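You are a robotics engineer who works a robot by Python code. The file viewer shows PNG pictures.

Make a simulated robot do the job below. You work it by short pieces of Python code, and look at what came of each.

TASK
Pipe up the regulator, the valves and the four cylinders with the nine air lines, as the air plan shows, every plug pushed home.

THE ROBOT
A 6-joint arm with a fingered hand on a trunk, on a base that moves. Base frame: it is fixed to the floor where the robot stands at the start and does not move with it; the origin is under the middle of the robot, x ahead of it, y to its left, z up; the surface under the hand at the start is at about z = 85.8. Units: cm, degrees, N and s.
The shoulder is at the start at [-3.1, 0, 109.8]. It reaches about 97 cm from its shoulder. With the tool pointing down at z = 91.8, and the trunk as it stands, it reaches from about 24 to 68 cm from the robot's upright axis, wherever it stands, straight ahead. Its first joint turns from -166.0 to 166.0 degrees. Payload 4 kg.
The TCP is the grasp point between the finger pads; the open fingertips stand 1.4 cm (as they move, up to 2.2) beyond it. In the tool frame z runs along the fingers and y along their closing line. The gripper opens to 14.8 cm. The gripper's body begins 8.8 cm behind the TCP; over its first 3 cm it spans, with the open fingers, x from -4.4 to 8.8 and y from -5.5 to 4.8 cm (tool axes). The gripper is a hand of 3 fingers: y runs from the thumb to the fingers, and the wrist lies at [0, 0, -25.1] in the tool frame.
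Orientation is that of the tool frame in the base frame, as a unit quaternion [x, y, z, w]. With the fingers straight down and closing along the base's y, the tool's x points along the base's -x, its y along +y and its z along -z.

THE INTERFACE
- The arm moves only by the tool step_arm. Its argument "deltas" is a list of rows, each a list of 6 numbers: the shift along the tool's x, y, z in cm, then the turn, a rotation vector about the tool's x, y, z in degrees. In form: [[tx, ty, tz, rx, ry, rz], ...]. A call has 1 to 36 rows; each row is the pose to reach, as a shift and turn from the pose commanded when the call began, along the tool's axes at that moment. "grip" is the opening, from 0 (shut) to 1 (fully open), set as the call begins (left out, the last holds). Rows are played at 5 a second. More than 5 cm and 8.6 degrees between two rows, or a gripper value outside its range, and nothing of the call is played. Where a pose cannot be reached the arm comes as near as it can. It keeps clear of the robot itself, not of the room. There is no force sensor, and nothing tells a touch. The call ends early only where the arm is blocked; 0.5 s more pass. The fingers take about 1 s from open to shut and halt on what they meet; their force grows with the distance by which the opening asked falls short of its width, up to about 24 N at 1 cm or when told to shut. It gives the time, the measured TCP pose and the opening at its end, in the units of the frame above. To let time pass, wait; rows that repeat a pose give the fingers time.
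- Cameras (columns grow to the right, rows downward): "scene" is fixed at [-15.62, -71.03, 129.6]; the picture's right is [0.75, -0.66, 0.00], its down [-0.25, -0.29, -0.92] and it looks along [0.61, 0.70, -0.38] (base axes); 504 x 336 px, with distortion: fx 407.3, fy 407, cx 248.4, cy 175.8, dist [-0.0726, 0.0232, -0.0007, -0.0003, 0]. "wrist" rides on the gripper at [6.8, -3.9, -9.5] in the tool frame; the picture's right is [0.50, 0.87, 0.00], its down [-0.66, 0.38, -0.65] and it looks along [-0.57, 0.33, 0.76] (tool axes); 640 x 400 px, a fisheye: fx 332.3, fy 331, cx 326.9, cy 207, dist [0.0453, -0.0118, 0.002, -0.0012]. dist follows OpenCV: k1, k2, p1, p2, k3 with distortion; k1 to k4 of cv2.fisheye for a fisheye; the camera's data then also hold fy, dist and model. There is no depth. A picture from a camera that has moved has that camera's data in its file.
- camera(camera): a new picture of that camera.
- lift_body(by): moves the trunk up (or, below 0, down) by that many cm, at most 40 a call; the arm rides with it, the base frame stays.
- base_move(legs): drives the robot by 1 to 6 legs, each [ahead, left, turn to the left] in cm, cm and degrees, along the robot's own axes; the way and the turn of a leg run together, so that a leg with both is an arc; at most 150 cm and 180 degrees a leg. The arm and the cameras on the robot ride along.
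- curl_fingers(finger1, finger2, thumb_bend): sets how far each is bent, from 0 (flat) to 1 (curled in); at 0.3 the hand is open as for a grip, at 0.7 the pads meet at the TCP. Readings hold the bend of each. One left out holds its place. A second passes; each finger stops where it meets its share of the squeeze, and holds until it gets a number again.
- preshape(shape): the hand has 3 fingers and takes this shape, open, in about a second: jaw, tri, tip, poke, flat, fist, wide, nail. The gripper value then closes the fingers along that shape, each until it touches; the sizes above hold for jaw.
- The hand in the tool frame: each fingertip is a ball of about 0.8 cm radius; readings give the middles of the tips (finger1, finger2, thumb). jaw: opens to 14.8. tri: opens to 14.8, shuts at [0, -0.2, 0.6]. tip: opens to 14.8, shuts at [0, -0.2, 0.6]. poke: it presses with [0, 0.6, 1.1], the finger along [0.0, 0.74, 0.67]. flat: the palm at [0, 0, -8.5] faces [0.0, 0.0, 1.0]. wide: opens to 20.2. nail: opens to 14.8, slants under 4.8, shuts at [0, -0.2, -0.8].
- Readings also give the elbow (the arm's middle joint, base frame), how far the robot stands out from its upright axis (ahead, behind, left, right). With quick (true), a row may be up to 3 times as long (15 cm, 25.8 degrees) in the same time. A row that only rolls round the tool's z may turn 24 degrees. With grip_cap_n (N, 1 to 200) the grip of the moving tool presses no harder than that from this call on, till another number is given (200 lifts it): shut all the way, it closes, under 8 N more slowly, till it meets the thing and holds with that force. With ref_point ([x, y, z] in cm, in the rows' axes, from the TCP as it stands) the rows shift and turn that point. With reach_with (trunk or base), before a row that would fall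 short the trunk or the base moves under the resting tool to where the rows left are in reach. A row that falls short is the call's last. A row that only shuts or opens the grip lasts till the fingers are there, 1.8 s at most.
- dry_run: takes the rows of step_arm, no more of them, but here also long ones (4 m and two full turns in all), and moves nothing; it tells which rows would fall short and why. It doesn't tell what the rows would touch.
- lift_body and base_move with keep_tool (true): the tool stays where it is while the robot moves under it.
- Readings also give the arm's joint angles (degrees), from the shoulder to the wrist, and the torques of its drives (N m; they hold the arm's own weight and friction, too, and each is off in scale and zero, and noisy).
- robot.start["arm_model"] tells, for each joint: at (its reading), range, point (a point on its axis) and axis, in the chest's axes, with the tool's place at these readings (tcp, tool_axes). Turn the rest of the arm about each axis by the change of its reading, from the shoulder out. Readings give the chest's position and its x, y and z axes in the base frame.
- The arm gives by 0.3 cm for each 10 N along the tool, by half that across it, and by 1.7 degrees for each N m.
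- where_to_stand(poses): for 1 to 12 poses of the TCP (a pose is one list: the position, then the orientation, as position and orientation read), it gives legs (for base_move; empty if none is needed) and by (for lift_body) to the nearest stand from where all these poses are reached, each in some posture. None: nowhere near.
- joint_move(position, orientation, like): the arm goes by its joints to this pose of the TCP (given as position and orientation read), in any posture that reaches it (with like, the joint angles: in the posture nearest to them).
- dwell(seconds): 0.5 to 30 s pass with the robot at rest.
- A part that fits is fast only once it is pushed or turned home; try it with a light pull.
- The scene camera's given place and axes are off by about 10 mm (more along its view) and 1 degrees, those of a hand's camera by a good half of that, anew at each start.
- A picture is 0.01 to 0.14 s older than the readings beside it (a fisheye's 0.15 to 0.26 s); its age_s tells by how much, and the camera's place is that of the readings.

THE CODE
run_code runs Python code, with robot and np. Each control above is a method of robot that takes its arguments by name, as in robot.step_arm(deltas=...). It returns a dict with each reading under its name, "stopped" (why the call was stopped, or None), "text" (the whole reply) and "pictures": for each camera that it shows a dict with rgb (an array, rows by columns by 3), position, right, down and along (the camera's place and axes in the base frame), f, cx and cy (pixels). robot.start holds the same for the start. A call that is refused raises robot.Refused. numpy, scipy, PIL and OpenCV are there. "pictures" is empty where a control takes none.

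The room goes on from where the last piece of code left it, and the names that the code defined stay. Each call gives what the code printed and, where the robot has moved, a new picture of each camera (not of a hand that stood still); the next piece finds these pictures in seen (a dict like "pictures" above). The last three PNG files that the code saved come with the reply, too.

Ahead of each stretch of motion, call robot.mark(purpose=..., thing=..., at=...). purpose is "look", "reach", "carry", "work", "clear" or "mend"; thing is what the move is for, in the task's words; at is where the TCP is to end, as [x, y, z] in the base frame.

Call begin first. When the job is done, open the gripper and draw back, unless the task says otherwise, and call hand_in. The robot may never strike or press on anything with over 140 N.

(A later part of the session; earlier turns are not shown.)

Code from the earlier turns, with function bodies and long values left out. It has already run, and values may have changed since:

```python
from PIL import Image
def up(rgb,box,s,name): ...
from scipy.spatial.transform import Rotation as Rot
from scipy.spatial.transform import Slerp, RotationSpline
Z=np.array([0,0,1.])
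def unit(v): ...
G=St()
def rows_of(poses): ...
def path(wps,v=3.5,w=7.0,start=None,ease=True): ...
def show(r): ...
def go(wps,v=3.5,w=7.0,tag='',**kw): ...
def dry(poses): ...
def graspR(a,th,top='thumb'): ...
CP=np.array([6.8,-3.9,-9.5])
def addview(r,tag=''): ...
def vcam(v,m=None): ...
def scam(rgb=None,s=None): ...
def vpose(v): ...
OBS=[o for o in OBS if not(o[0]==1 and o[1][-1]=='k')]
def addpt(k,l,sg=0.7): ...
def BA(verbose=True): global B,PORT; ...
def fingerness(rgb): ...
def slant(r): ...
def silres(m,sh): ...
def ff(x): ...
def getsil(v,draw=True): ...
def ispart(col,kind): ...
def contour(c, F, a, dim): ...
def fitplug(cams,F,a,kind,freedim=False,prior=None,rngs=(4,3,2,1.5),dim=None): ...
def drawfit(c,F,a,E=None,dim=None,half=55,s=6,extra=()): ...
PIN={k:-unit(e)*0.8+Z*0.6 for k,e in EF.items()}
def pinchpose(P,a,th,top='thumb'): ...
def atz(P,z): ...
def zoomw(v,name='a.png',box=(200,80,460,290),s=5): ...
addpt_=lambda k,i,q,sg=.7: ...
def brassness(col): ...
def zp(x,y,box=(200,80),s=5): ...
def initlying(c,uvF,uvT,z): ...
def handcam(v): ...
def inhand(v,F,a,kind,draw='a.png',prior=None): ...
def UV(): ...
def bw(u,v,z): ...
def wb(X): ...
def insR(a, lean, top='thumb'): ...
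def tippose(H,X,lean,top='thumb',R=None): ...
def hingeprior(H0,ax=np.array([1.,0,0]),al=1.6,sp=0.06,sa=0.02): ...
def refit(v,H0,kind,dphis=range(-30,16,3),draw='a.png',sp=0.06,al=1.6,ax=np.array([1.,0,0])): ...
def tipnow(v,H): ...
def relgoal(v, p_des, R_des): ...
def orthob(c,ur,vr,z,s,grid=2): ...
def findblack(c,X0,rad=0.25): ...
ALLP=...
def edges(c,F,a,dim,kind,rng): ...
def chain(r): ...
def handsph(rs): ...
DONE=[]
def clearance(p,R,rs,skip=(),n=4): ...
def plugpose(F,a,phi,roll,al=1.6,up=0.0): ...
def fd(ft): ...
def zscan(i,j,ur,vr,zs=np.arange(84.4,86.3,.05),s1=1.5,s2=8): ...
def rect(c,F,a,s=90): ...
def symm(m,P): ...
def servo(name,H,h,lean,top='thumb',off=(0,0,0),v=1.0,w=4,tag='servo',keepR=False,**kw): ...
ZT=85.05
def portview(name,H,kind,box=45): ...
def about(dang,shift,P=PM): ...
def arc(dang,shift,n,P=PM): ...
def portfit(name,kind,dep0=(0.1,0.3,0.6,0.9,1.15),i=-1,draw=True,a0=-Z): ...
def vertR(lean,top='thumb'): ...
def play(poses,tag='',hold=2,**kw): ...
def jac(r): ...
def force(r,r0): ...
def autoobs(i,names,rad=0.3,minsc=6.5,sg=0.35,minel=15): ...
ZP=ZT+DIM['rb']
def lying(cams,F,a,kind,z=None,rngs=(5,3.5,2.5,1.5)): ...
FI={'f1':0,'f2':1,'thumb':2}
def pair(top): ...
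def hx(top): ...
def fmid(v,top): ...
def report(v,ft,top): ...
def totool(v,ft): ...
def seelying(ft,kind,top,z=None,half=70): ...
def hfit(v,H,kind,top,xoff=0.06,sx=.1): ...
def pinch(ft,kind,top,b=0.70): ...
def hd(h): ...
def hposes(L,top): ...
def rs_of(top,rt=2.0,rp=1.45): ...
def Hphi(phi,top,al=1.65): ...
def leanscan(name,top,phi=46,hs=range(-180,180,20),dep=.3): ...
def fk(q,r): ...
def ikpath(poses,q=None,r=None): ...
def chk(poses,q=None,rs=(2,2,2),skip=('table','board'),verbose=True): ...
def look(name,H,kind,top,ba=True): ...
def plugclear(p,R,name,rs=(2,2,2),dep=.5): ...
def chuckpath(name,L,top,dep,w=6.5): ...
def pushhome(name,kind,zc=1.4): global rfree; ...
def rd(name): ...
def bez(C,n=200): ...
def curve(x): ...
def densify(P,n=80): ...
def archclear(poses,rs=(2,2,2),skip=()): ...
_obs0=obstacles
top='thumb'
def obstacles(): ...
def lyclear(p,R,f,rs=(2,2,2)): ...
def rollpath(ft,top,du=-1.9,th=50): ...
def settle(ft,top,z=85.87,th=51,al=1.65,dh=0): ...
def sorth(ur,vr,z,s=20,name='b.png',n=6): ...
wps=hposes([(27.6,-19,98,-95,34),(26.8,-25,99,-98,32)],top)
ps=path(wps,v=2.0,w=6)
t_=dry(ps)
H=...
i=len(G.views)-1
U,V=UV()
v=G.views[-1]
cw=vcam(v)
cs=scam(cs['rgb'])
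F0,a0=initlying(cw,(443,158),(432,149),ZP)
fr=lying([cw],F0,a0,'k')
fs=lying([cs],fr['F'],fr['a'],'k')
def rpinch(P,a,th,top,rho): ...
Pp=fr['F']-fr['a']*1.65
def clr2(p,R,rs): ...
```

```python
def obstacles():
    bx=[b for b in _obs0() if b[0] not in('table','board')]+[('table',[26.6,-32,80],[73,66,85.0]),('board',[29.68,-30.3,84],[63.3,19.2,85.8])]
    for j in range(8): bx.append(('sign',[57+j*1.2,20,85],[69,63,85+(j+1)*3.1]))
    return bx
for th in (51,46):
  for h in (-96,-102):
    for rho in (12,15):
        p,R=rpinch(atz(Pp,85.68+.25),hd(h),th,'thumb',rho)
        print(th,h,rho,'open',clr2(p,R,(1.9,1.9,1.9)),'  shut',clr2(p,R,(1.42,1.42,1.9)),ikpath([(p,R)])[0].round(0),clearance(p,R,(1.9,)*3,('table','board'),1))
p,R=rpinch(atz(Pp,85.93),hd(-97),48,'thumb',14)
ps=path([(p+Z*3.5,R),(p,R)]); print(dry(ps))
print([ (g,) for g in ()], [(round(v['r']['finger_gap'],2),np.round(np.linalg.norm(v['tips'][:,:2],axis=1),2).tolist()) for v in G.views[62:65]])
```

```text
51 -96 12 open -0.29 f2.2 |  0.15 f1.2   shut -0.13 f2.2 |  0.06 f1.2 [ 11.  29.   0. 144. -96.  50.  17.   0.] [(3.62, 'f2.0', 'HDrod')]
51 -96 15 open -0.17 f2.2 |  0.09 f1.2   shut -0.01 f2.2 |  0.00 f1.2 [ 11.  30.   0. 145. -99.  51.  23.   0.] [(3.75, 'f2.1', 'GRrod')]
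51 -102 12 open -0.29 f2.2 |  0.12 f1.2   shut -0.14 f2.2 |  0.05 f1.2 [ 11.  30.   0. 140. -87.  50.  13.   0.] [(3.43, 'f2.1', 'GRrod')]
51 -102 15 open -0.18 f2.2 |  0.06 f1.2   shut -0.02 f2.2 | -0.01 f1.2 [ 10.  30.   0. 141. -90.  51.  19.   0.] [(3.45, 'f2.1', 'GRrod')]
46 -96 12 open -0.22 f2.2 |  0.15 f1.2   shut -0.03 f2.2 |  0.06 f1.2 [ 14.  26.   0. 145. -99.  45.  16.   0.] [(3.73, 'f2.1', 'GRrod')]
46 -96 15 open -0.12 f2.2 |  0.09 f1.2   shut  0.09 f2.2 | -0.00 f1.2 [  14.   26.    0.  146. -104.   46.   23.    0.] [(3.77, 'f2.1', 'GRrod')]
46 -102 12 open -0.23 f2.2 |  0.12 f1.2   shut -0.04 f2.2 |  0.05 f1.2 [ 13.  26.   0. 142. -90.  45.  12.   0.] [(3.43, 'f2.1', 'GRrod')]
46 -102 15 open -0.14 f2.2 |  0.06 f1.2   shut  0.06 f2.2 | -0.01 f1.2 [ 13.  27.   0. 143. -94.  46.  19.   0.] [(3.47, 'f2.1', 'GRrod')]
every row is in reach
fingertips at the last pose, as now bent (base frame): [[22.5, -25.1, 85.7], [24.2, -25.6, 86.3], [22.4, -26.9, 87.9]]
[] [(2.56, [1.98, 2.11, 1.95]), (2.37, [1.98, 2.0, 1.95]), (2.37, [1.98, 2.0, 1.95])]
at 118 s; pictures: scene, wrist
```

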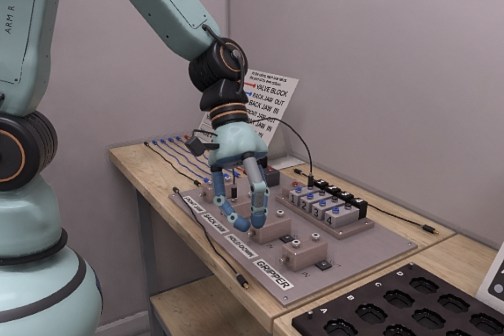

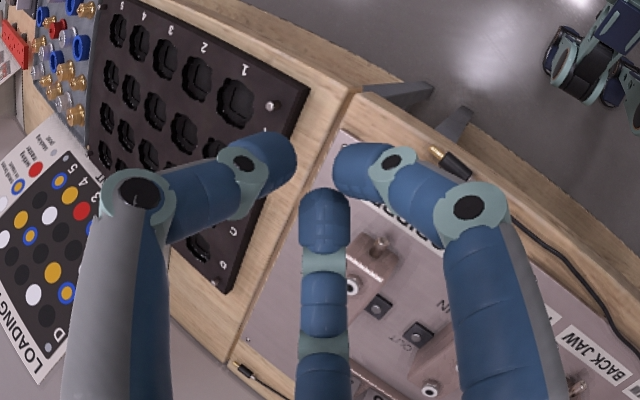

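```python
rho=16; th=49
pg,Rg=rpinch(atz(Pp,85.93),hd(-99),th,top,rho); upv=Rot.from_rotvec(hd(-99)*np.radians(rho)).apply(Z); print(wb(upv))
robot.mark(purpose='mend',thing='dropped plug of the black air line',at=pg.tolist())
ps=path([(pg+upv*5,Rg),(pg+upv*1.7,Rg)],v=2.5,w=6); Q=chk(ps)
r=play(ps,tag='pre',grip=0.16,hold=3)
ft=seelying(fr,'k',top); zoomw(G.views[-1],'b.png')
```

```text
[-0.27  0.04  0.96]
rows 7 end q [ 11.  25.   0. 146. -96.  49.  20.] min margin [135.  85.  99.  -1.  68.  66. 114.] min q6 38 max step 20 err 0.01 clear ((3.98, 'f2.1', 'GRrod'), 6)
t 119.8 pos [22.15, -25.15, 92.61] err [-0.56 -0.12  4.09] rot err [2.31 1.29 0.04] gap 2.34 stopped None
  tips [[1.74, 0.93, 0.62], [-1.73, 1.0, 0.64], [0.04, -1.95, 0.61]] bend [0.64, 0.64, 0.64] 
  q [13.0, 15.0, 0.0, 146.8, -87.8, 46.4, 5.9] tau [0.43, -11.54, -0.11, -1.93, -0.2, 0.72, -0.04]
lying [ 26.55 -21.98  85.68] heading -72.3 phi 35.7 skew -26.2 | along -1.06 up 5.56 side 1.50 n [6] rms 0.13
at 120 s; pictures: scene, wrist, a.png, b.png
```

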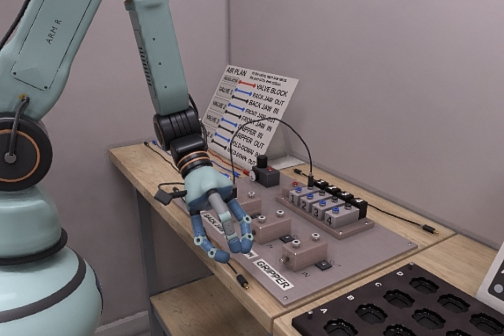

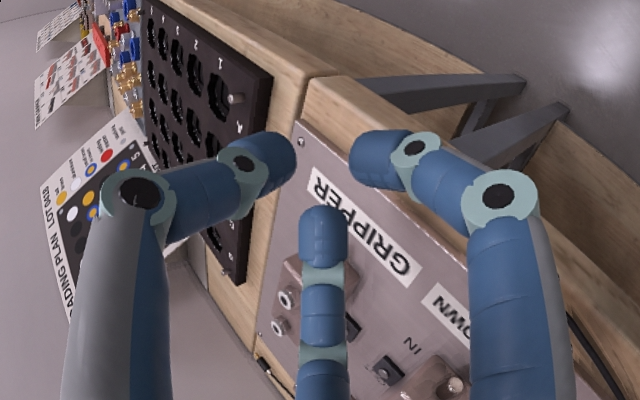

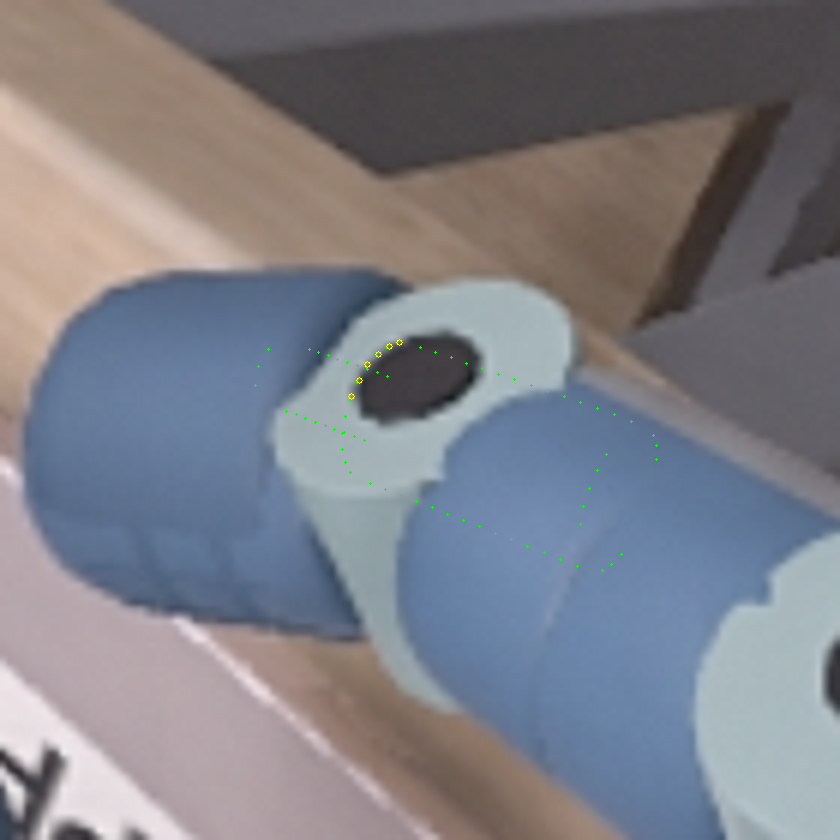

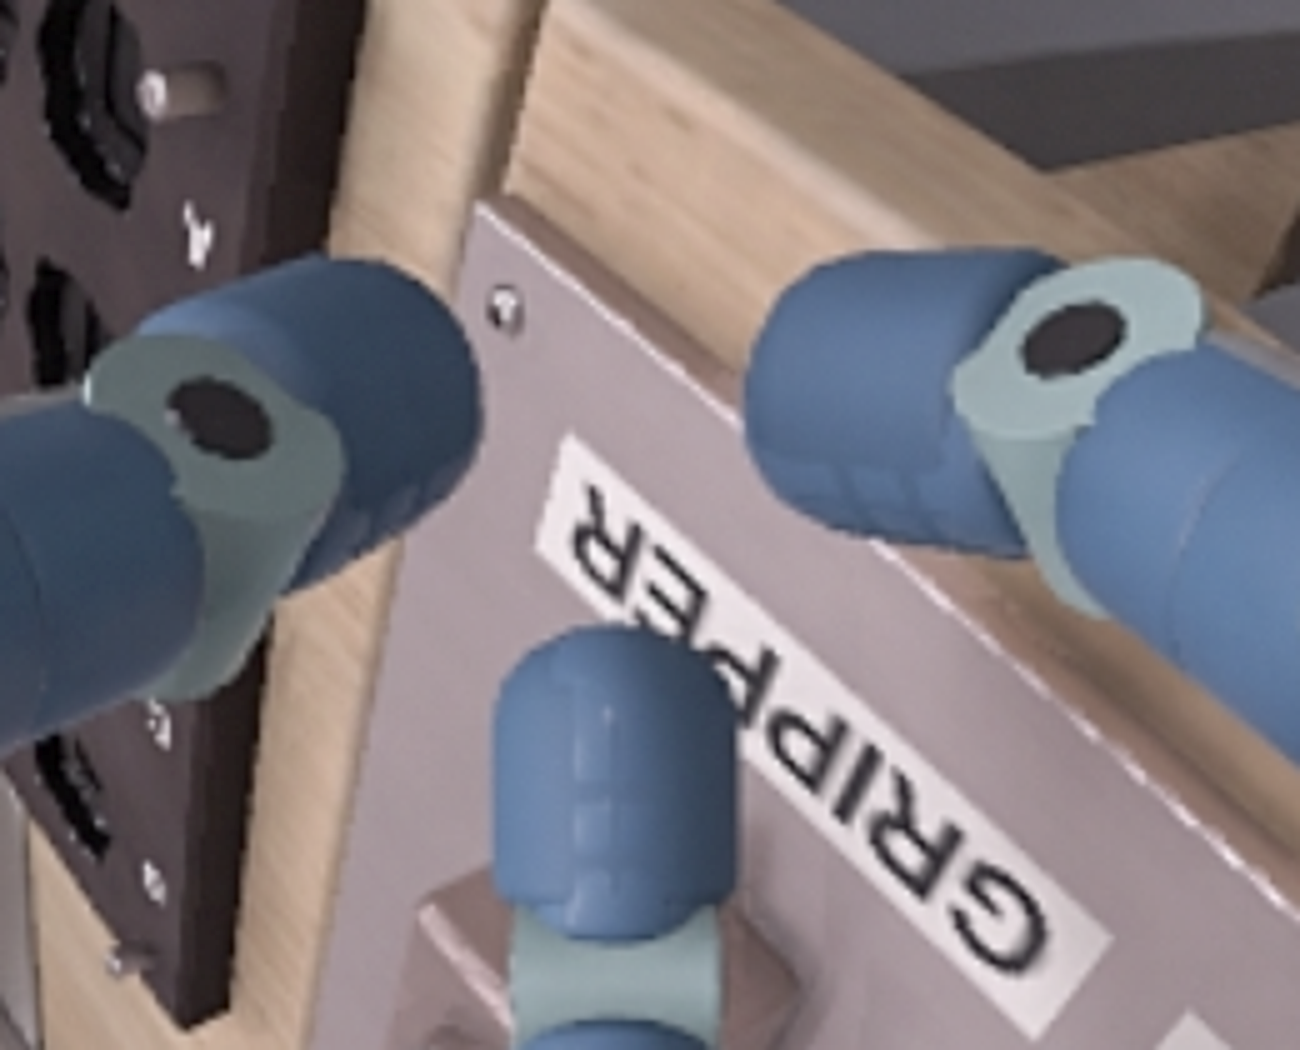

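```python
print(r['text'])
for j,(p,R) in enumerate(ps): print(j,p,np.degrees((R*Rot.from_quat(r['orientation']).inv()).magnitude()),Q[j].round(1))
```

```text
time_s: 119.8
position: [22.15, -25.15, 92.61]
orientation: [0.198, 0.889, -0.41, 0.045]
finger_gap: 2.34
shape: jaw
bend: [0.64, 0.64, 0.64]
fingertips: [[1.74, 0.93, 0.62], [-1.73, 1.0, 0.64], [0.04, -1.95, 0.61]]
joint angles: [13.0, 15.0, 0.0, 146.8, -87.8, 46.4, 5.9]
joint torques: [0.43, -11.54, -0.11, -1.93, -0.2, 0.72, -0.04]
elbow: [15.24, -3.06, 142.57]
out of reach, approached as far as the arm can: row 5 (row 5: joint 3 at its end (1 is at the shoulder); short by 1.0 cm and 3.0 degrees)
joints allow a turn about the tool's z of: [160.0, -170.0]
trunk travel left (down, up): [-25.0, 6.7]
robot x, y, heading: [0.37, -0.42, -0.1]
stands out: [29.3, 29.3, 33.1, 27.9]
chest position: [-6.11, -0.06, 110.34]
chest axes: [[0.9881, 0.0, -0.1538], [0.0, 1.0, 0.0], [0.1538, 0.0, 0.9881]]
0 [ 22.09 -28.51  99.12] 18.2546946899349 [ 29.1   1.3   0.  136.1 -50.9  38.  -58.2   0. ]
1 [ 21.96 -26.99  97.47] 13.321768829142659 [ 24.2   2.7   0.  140.7 -62.7  38.  -39.4   0. ]
2 [ 21.88 -25.77  95.61] 8.010234818059747 [ 19.1   6.    0.  144.4 -74.5  40.1 -19.6   0. ]
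3 [ 21.86 -25.    93.65] 2.6395953070264606 [ 14.6  11.3   0.  146.9 -84.4  44.   -1.3   0. ]
4 [ 21.85 -24.74  91.63] 2.6505242515837972 [ 11.3  18.1   0.  148.  -91.8  48.8  14.2   0. ]
5 [ 22.38 -24.86  89.46] 2.6505242515837972 [ 11.2  22.9   0.  146.6 -94.7  49.   18.7   0. ]
6 [ 22.71 -25.03  88.52] 2.6505242515837972 [ 11.4  25.    0.  145.7 -95.8  49.1  20.3   0. ]
at 120 s; pictures: none, as the robot has not moved
```

```python
def play(poses,tag='',hold=2,quiet=False,**kw):
    poses=poses+[poses[-1]]*hold
    while poses:
        ch,poses=poses[:36],poses[36:]
        r=robot.step_arm(deltas=rows_of(ch),**kw); G.r=r
        G.p,G.R=ch[-1][0].copy(),ch[-1][1]
        bad=r['stopped'] or 'out of reach' in r['text']
        if not quiet or bad: show(r)
        if bad:
            print('!!!',r['text']); G.p=np.array(r['position']); G.R=Rot.from_quat(r['orientation']); addview(r,tag); raise RuntimeError('short')
    addview(r,tag); return r
G.p=np.array(r['position']); G.R=Rot.from_quat(r['orientation'])
pg,Rg=rpinch(atz(Pp,85.93),hd(-100),th,top,rho)
ps=path([(pg+Z*3.8+U*.3,Rg),(pg+upv*2.2,Rg)],v=1.5,w=3); Q=chk(ps); print(Q[:,3].round(1)); t_=dry(ps); print(t_)
if t_.startswith('every'):
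    r=play(ps,tag='pre',hold=3); ft=seelying(fr,'k',top); zoomw(G.views[-1],'b.png')
```

```text
rows 4 end q [ 11.  24.   0. 145. -94.  49.  19.] min margin [151.  94.  99.   1.  70.  66. 153.] min q6 47 max step 5 err 0.02 clear ((3.87, 'f2.1', 'GRrod'), 2)
[145.6 144.3 144.8 145.4]
every row is in reach
fingertips at the last pose, as now bent (base frame): [[21.2, -24.1, 87.5], [24.4, -25.2, 88.3], [21.6, -26.3, 90.0]]
t 121.3 pos [22.35, -24.8, 89.07] err [-0.23  0.18  0.07] rot err [0.1  0.3  0.08] gap 2.34 stopped None
  tips [[1.74, 0.93, 0.62], [-1.73, 1.0, 0.64], [0.04, -1.95, 0.61]] bend [0.64, 0.64, 0.64] 
  q [11.1, 23.8, 0.0, 145.7, -93.3, 49.0, 18.3] tau [0.84, -14.31, -0.19, -0.89, -0.02, 0.7, -0.01]
lying [ 27.07 -22.65  85.68] heading -96.5 phi 40.0 skew -3.3 | along -1.90 up 2.32 side -0.02 n [17] rms 0.21
at 121 s; pictures: scene, wrist, a.png, b.png
```

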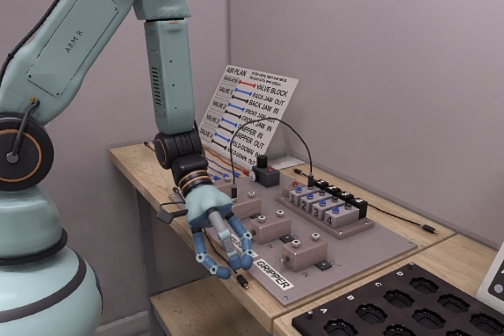

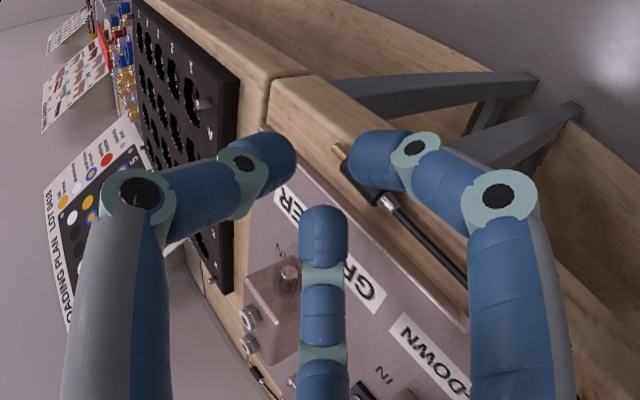

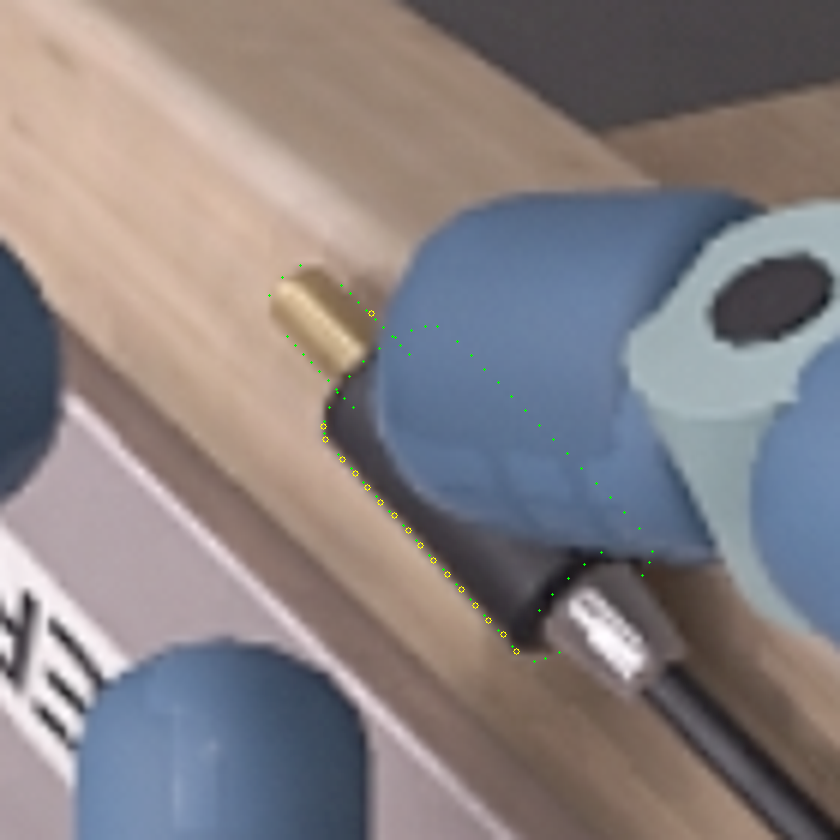

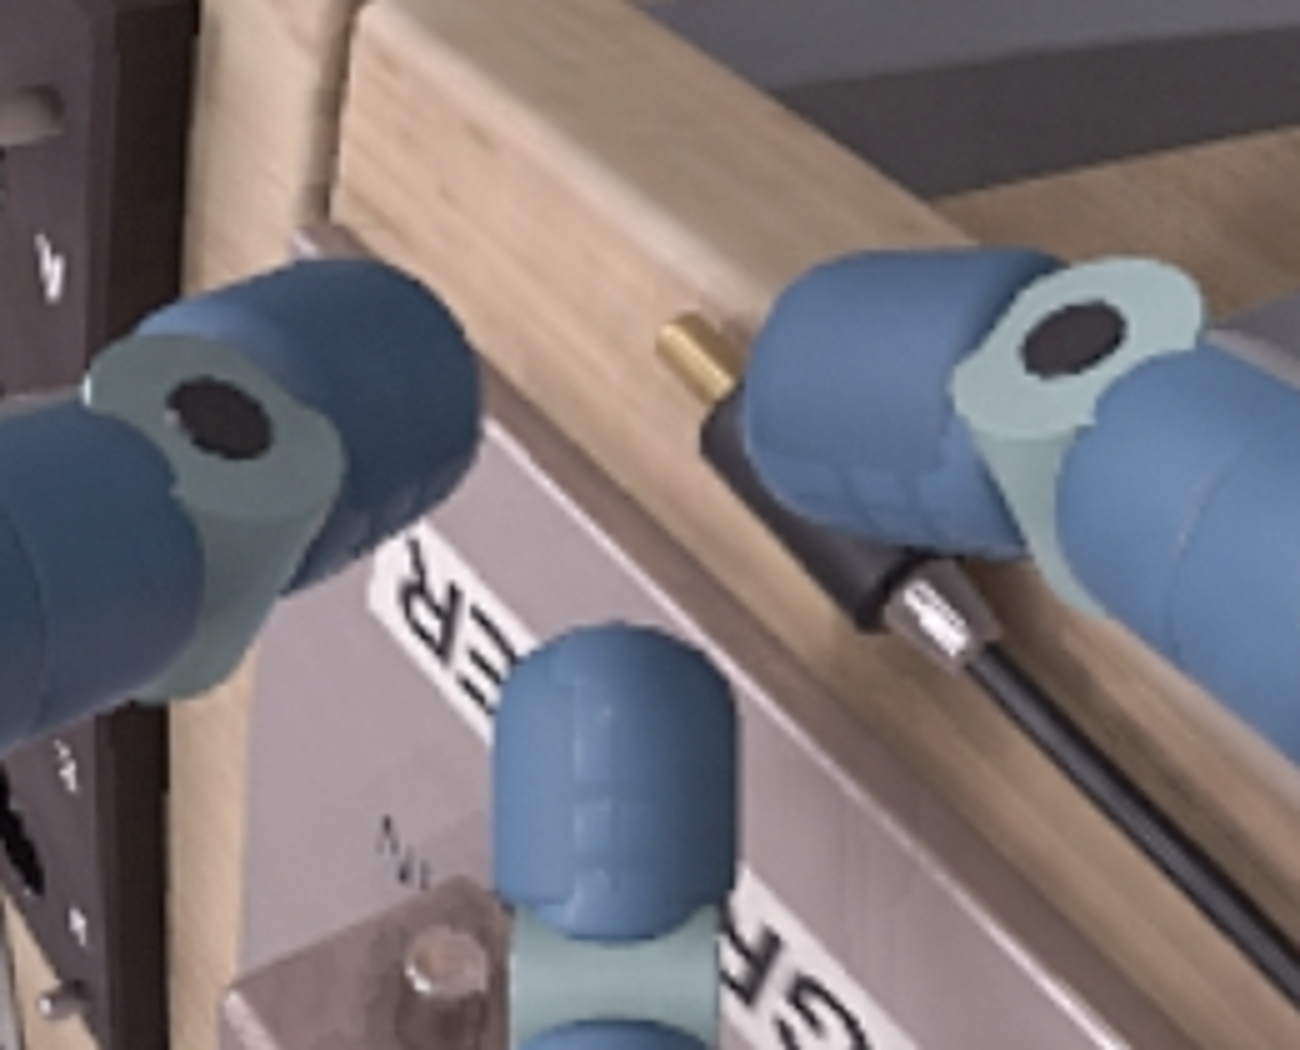

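```python
rfree=G.r
r=go([(G.p-upv*2.02+ft['a']*.15,G.R)],v=.6,tag='d',hold=3); print(force(G.r,rfree))
ft=seelying(ft,'k',top); zoomw(G.views[-1],'b.png')
```

```text
t 123.0 pos [22.92, -25.1, 87.02] err [-0.15  0.2  -0.04] rot err [0.1  0.3  0.08] gap 2.34 stopped None
  tips [[1.74, 0.93, 0.62], [-1.73, 1.0, 0.64], [0.04, -1.95, 0.61]] bend [0.64, 0.64, 0.64] 
  q [11.3, 28.2, 0.0, 144.1, -95.9, 49.1, 21.9] tau [0.78, -15.21, -0.09, -0.39, -0.04, 0.7, 0.02]
[ 0.34 -1.58 -1.42]
lying [ 27.22 -22.79  85.65] heading -96.2 phi 39.8 skew -3.5 | along -1.87 up 0.33 side -0.13 n [36] rms 0.67
at 123 s; pictures: scene, wrist, a.png, b.png
```

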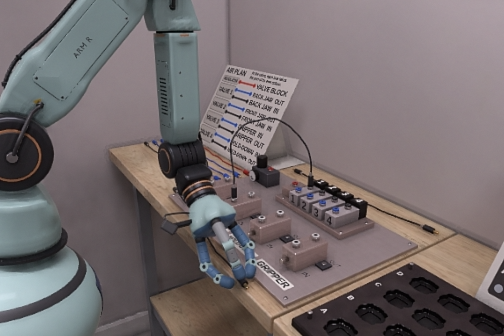

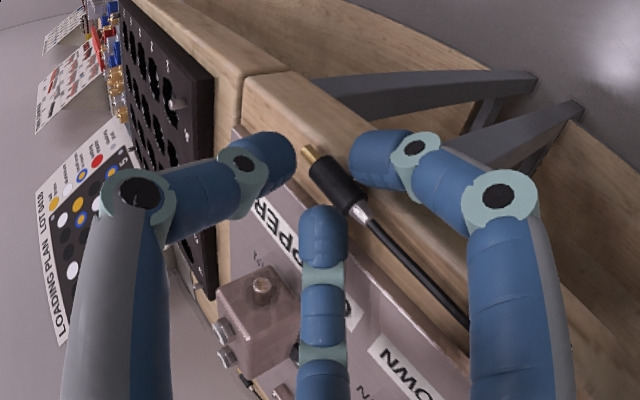

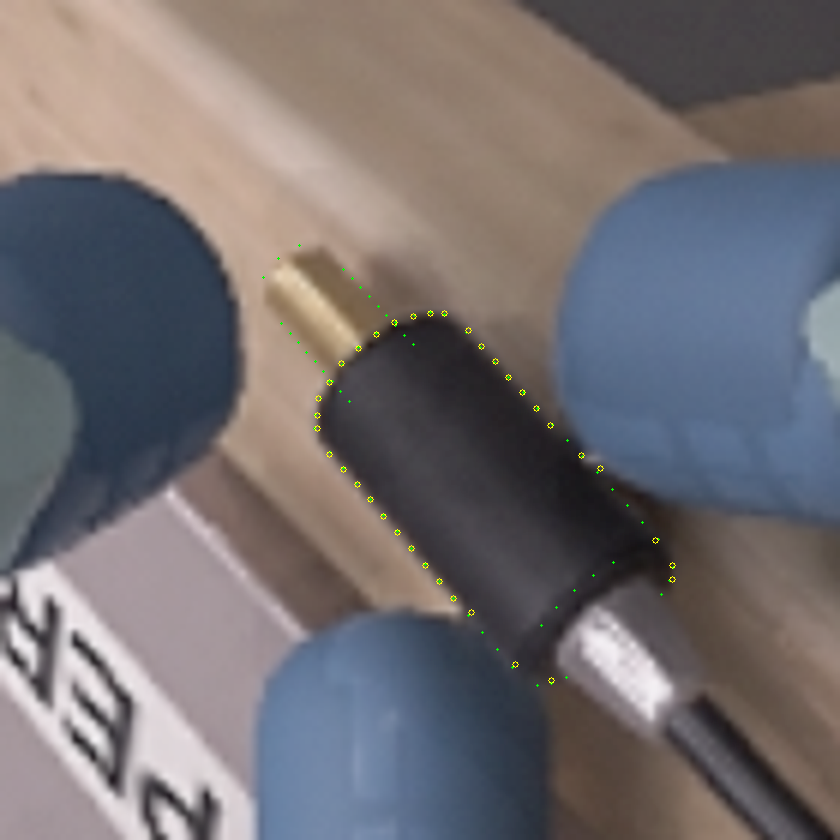

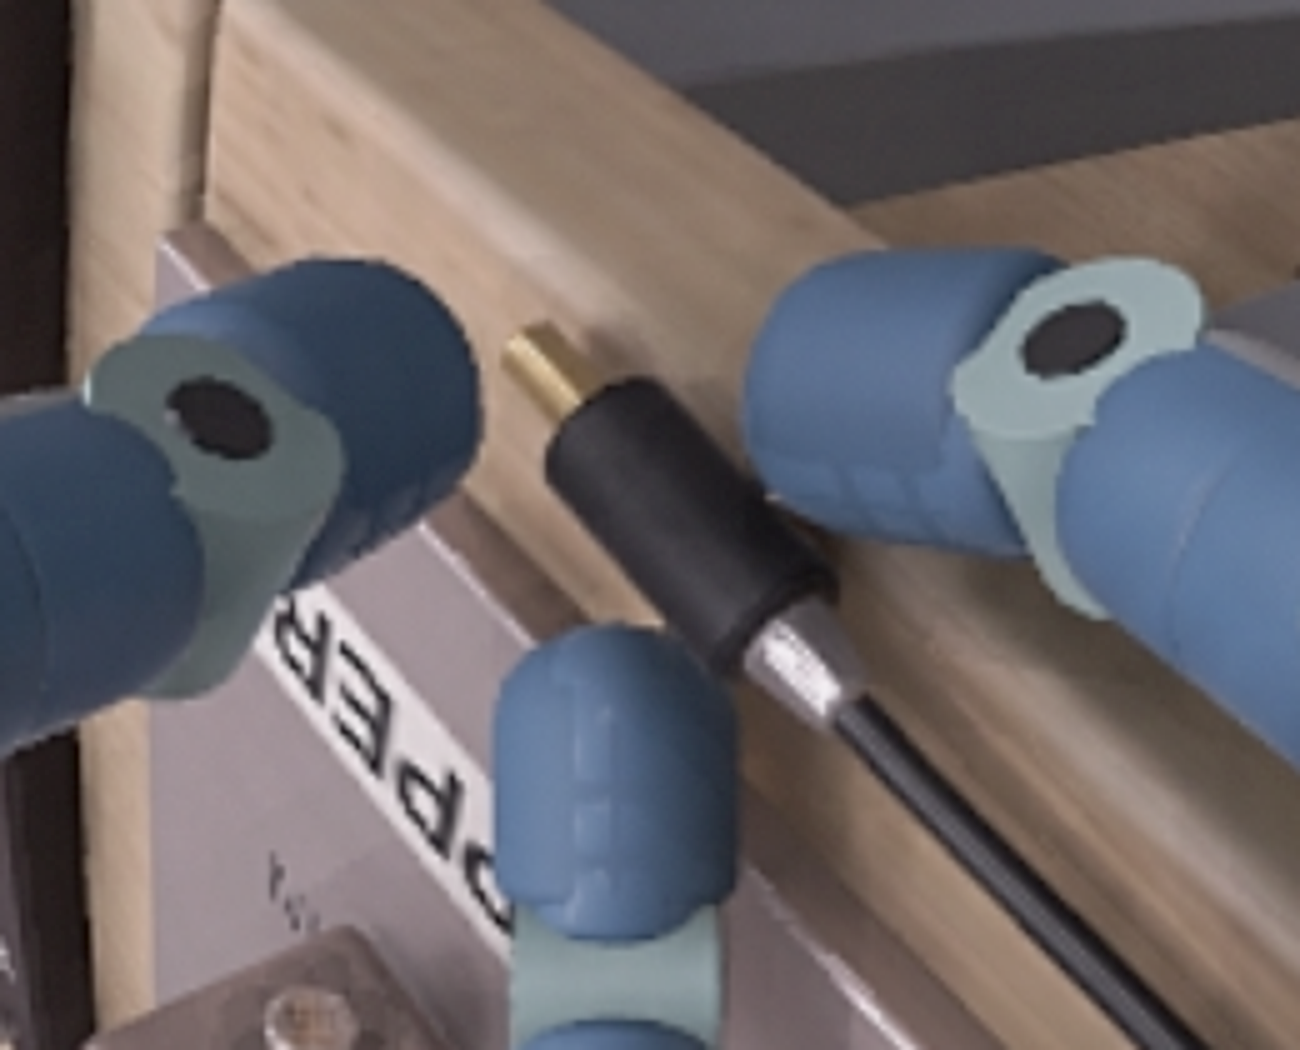

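```python
rfree=G.r
r=go([(G.p-upv*.27+ft['a']*.17+U*.05,G.R)],v=.3,tag='d',hold=3); print(force(G.r,rfree))
ft=seelying(ft,'k',top); zoomw(G.views[-1],'b.png')
```

```text
t 124.1 pos [22.91, -25.25, 86.69] err [-0.23  0.25 -0.11] rot err [0.07 0.2  0.13] gap 2.4 stopped None
  tips [[1.74, 0.93, 0.62], [-1.73, 0.94, 0.49], [0.04, -1.95, 0.61]] bend [0.64, 0.64, 0.64] 
  q [11.7, 28.7, 0.0, 143.9, -96.7, 49.1, 22.3] tau [1.02, -13.79, -0.03, -1.05, -0.16, 0.53, -0.02]
[-1.02  2.89  3.45]
lying [ 27.16 -22.69  85.62] heading -96.1 phi 39.8 skew -3.6 | along -1.66 up 0.10 side -0.07 n [39] rms 0.66
at 124 s; pictures: scene, wrist, a.png, b.png
```

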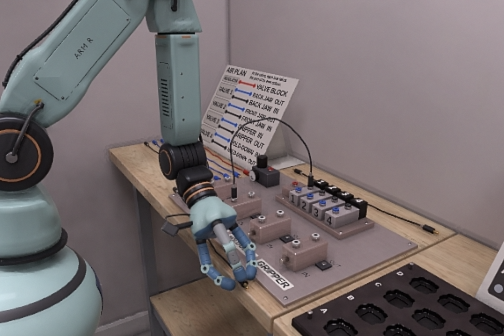

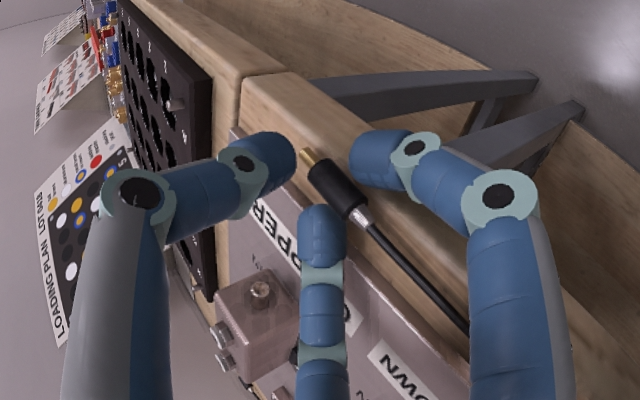

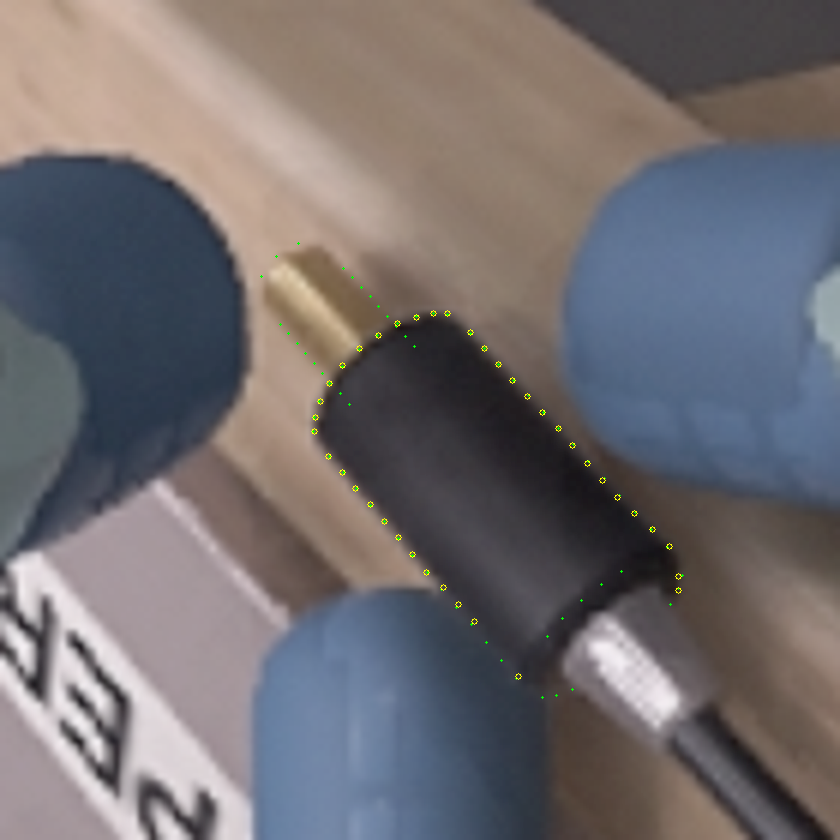

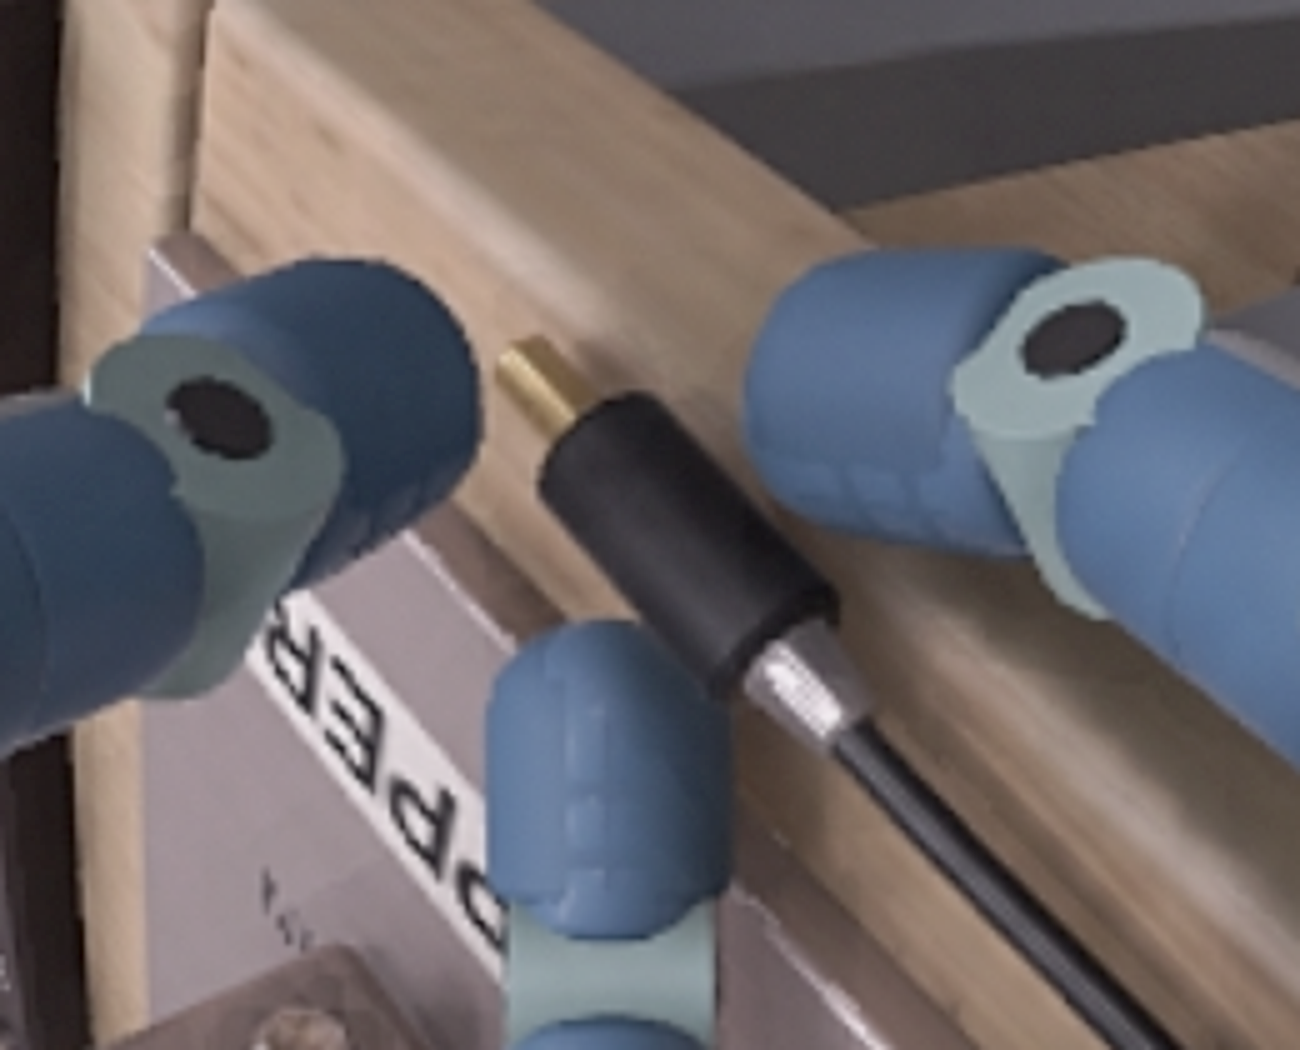

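```python
H=pinch(ft,'k',top); zoomw(G.views[-1],'b.png')
```

```text
t 125.3 pos [22.9, -25.24, 86.68] err [-0.24  0.26 -0.12] rot err [0.17 0.18 0.14] gap 0.69 stopped None
  tips [[0.51, 0.2, 0.53], [-1.91, 0.69, 0.99], [0.04, -1.95, 0.61]] bend [0.71, 0.63, 0.64] 
  q [11.7, 28.7, 0.0, 143.9, -96.6, 49.1, 22.3] tau [0.73, -15.19, -0.08, -0.85, -0.25, 0.67, 0.05]
in hand F [-0.74 -0.06  2.92] a [-0.07 -0.67  0.74] phi 41.9 skew -4.0 | along -1.94 up 1.07 side 0.09 n [8] rms 0.34
at 125 s; pictures: scene, wrist, a.png, b.png
```

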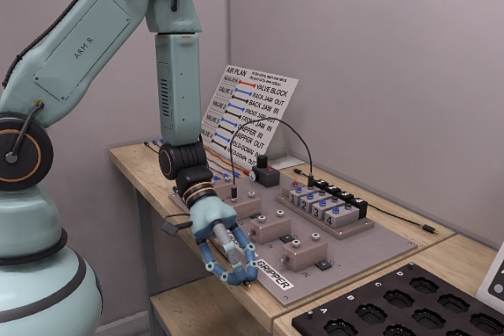

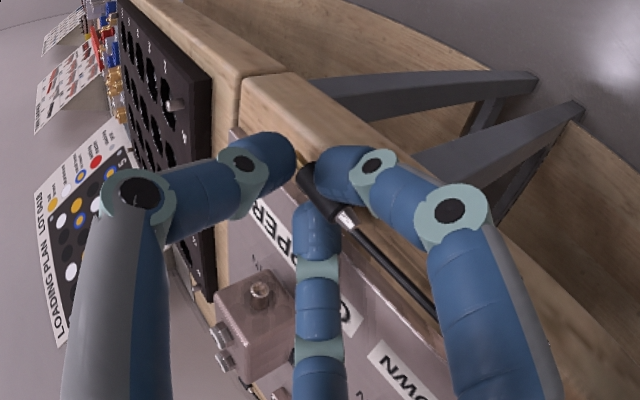

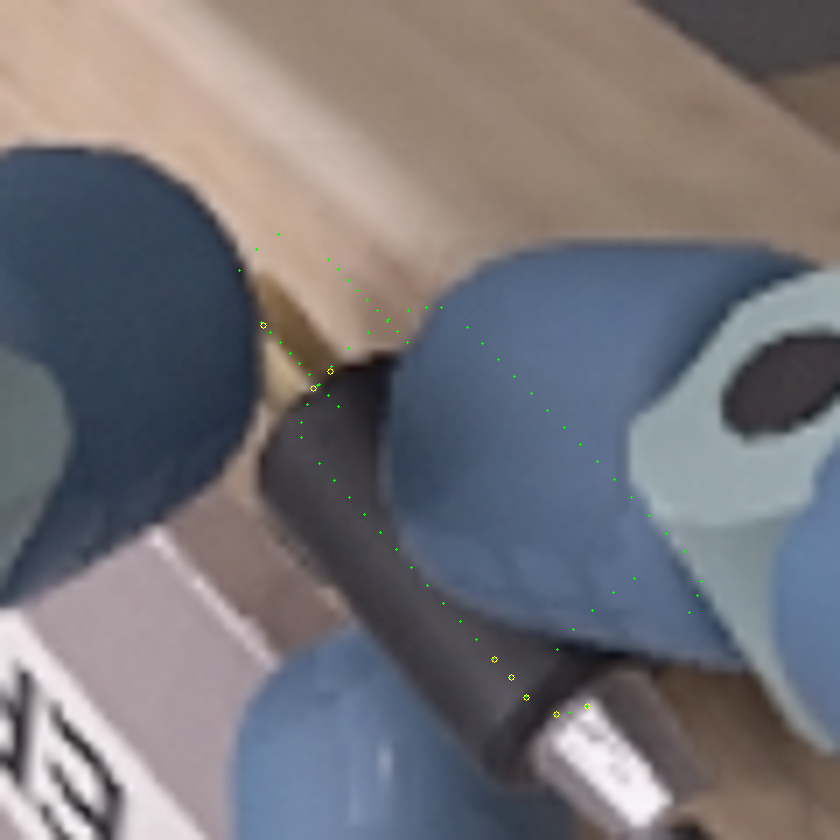

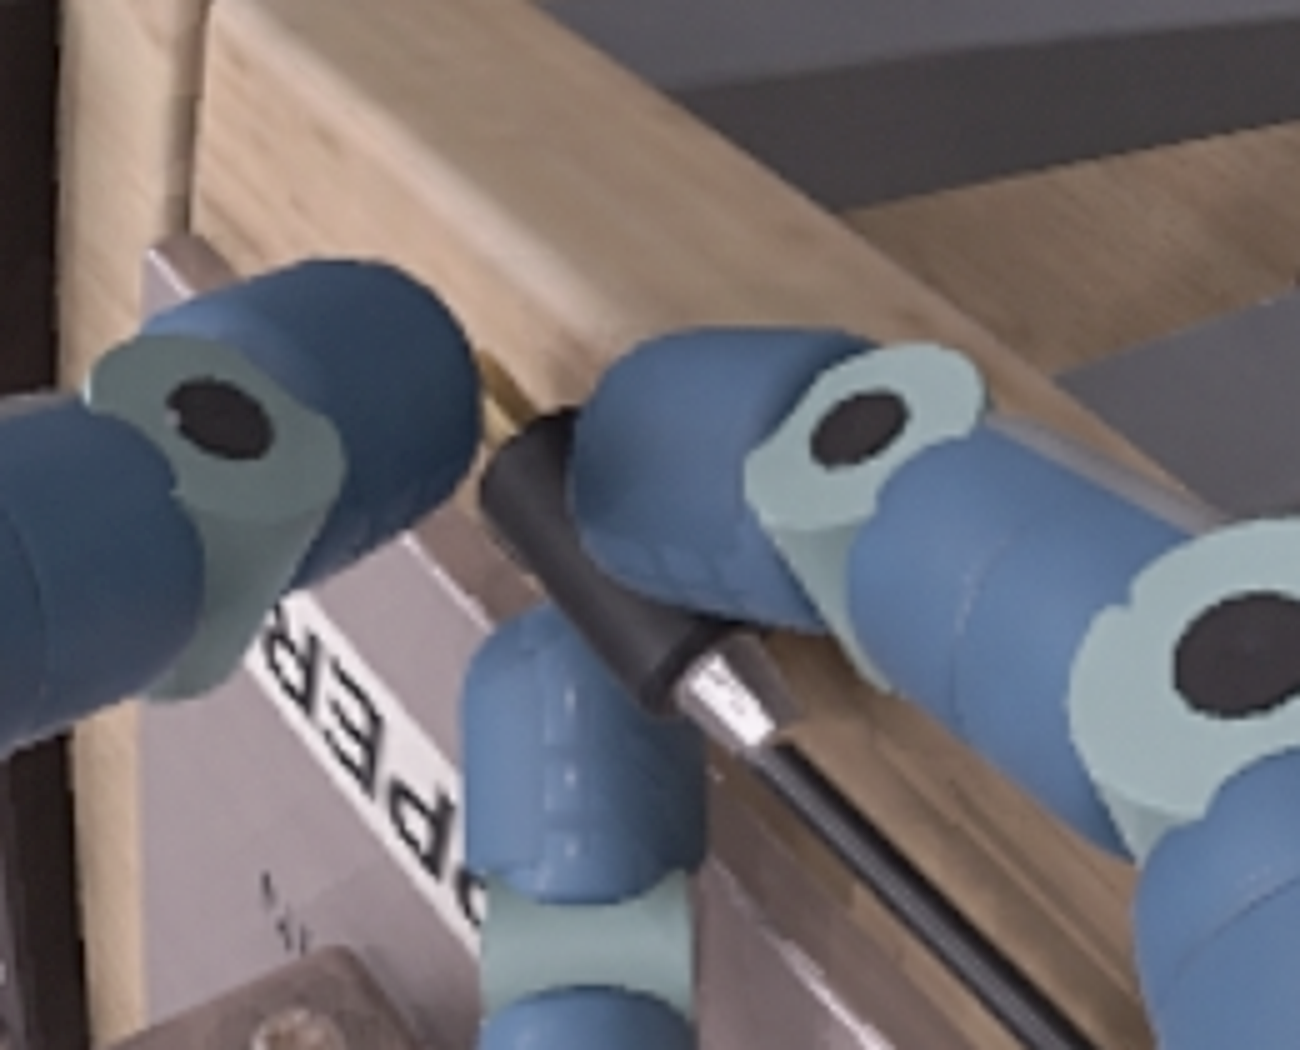

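```python
v=G.views[-1]; ch=handcam(v); mid=fmid(v,top); print(mid)
def hfit2(v,H,kind,top,xoff=0.06,sx=.1,ssk=.12,quiet=False):
    tp=[v['tips'][FI[k]] for k in pair(top)]; h=unit(tp[0]-tp[1]); h=h*np.sign(h@CP); mid=fmid(v,top); xm=mid@h+xoff; ch=handcam(v); best=None; h0=hx(top)
    for dp,ds,du in [(0,0,.25),(5,0,.25),(10,0,.25),(-5,0,.25),(0,-.25,.25),(0,0,0),(5,0,0),(5,-.25,0),(15,0,.2),(0,.2,.25),(10,-.25,.2),(0,0,-.25),(20,0,.2),(0,0,.5),(-10,0,.25)]:
        a=Rot.from_rotvec(h0*np.radians(dp)).apply(H['a']); al=float(np.clip(H.get('al',1.6)+ds,.6,2.2)); F0=mid+a*al-unit(np.cross(h0,a))*du
        ft=fitplug([ch],F0,a,kind,prior=lambda F,a:np.repeat([((F-a*al)@h-xm)/sx,(a@h0-H['a']@h0)/ssk],4),rngs=(3.5,2.5,1.5))
        sc=ft['n'][0]/(0.5+ft['rms'])
        if best is None or sc>best[0]: best=(sc,ft)
        if ft['n'][0]>=40 and ft['rms']<.6: break
    ft=best[1]; ft['al']=float((ft['F']-mid)@ft['a'])
    if not quiet: print('in hand F',ft['F'],'a',ft['a'],report(v,ft,top))
    return ft
H=hfit2(v,totool(G.views[-2],ft),'k',top); Image.fromarray(drawfit(ch,H['F'],H['a'],H['E'][0],None,60,7)).save('a.png')
p,R=vpose(v); print(wb(p+R.apply(H['F'])),wb(R.apply(H['a'])),[wb(p+R.apply(t)) for t in v['tips']])
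```

```text
[-0.7   0.44  0.76]
in hand F [-0.71 -0.31  2.17] a [-0.08 -0.61  0.79] phi 37.7 skew -4.8 | along -1.57 up 0.27 side 0.12 n [24] rms 0.44
[ 27.59 -23.16  85.77] [-0.08 -1.   -0.03] [array([ 26.52, -21.38,  86.11]), array([ 28.99, -21.83,  86.12]), array([ 26.29, -22.83,  87.75])]
at 125 s; pictures: a.png
```

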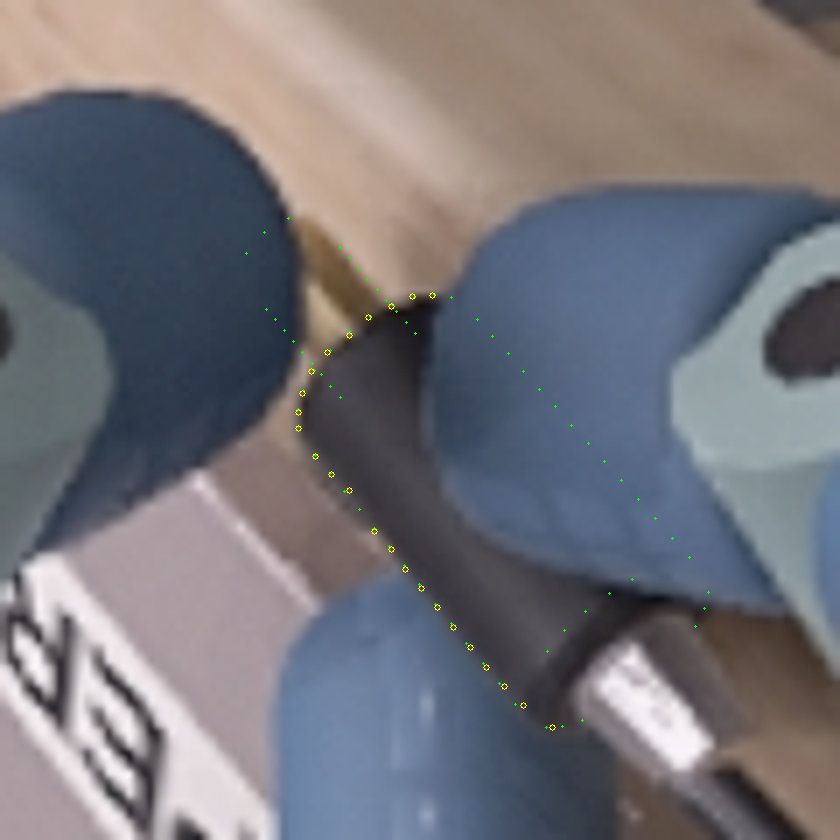

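```python
p0,R0=G.p.copy(),G.R
R1=graspR(hd(-98),50,top)
wps=[(p0+bw(.05,.3,1.3),R0),(p0+bw(3.2,1.6,2.6),Slerp([0,1],Rot.concatenate([R0,R1]))(.6))]
ps=path(wps,v=1.0,w=4); Q=chk(ps)
robot.mark(purpose='carry',thing='black air line to GRIPPER OUT',at=tippose(Hphi(42,top),PORT['GRout']+Z*1.3,hd(-80),top)[0].tolist())
r=play(ps,tag='lift',hold=2)
H=hfit2(G.views[-1],H,'k',top); Image.fromarray(drawfit(handcam(G.views[-1]),H['F'],H['a'],H['E'][0],None,60,7)).save('a.png')
```

```text
rows 7 end q [  9.  25.   0. 135. -77.  50.  -6.] min margin [152.  90.  99.   3.  68.  65. 150.] min q6 49 max step 8 err 0.02 clear ((1.36, 'f2.0', 'HD'), 6)
t 127.3 pos [26.51, -23.99, 89.38] err [-0.05  0.46 -0.02] rot err [-0.03 -0.05 -0.23] gap 0.61 stopped None
  tips [[0.27, 0.12, 0.4], [-1.87, 0.93, 0.89], [0.04, -1.95, 0.61]] bend [0.72, 0.62, 0.64] 
  q [9.2, 25.2, 0.0, 135.2, -76.7, 50.1, -5.8] tau [0.79, -15.54, -0.04, -1.91, -0.29, 0.68, 0.06]
in hand F [-0.82 -0.35  1.99] a [-0.11 -0.64  0.76] phi 40.1 skew -6.2 | along -1.59 up 0.20 side 0.15 n [31] rms 0.39
at 127 s; pictures: scene, wrist, a.png
```

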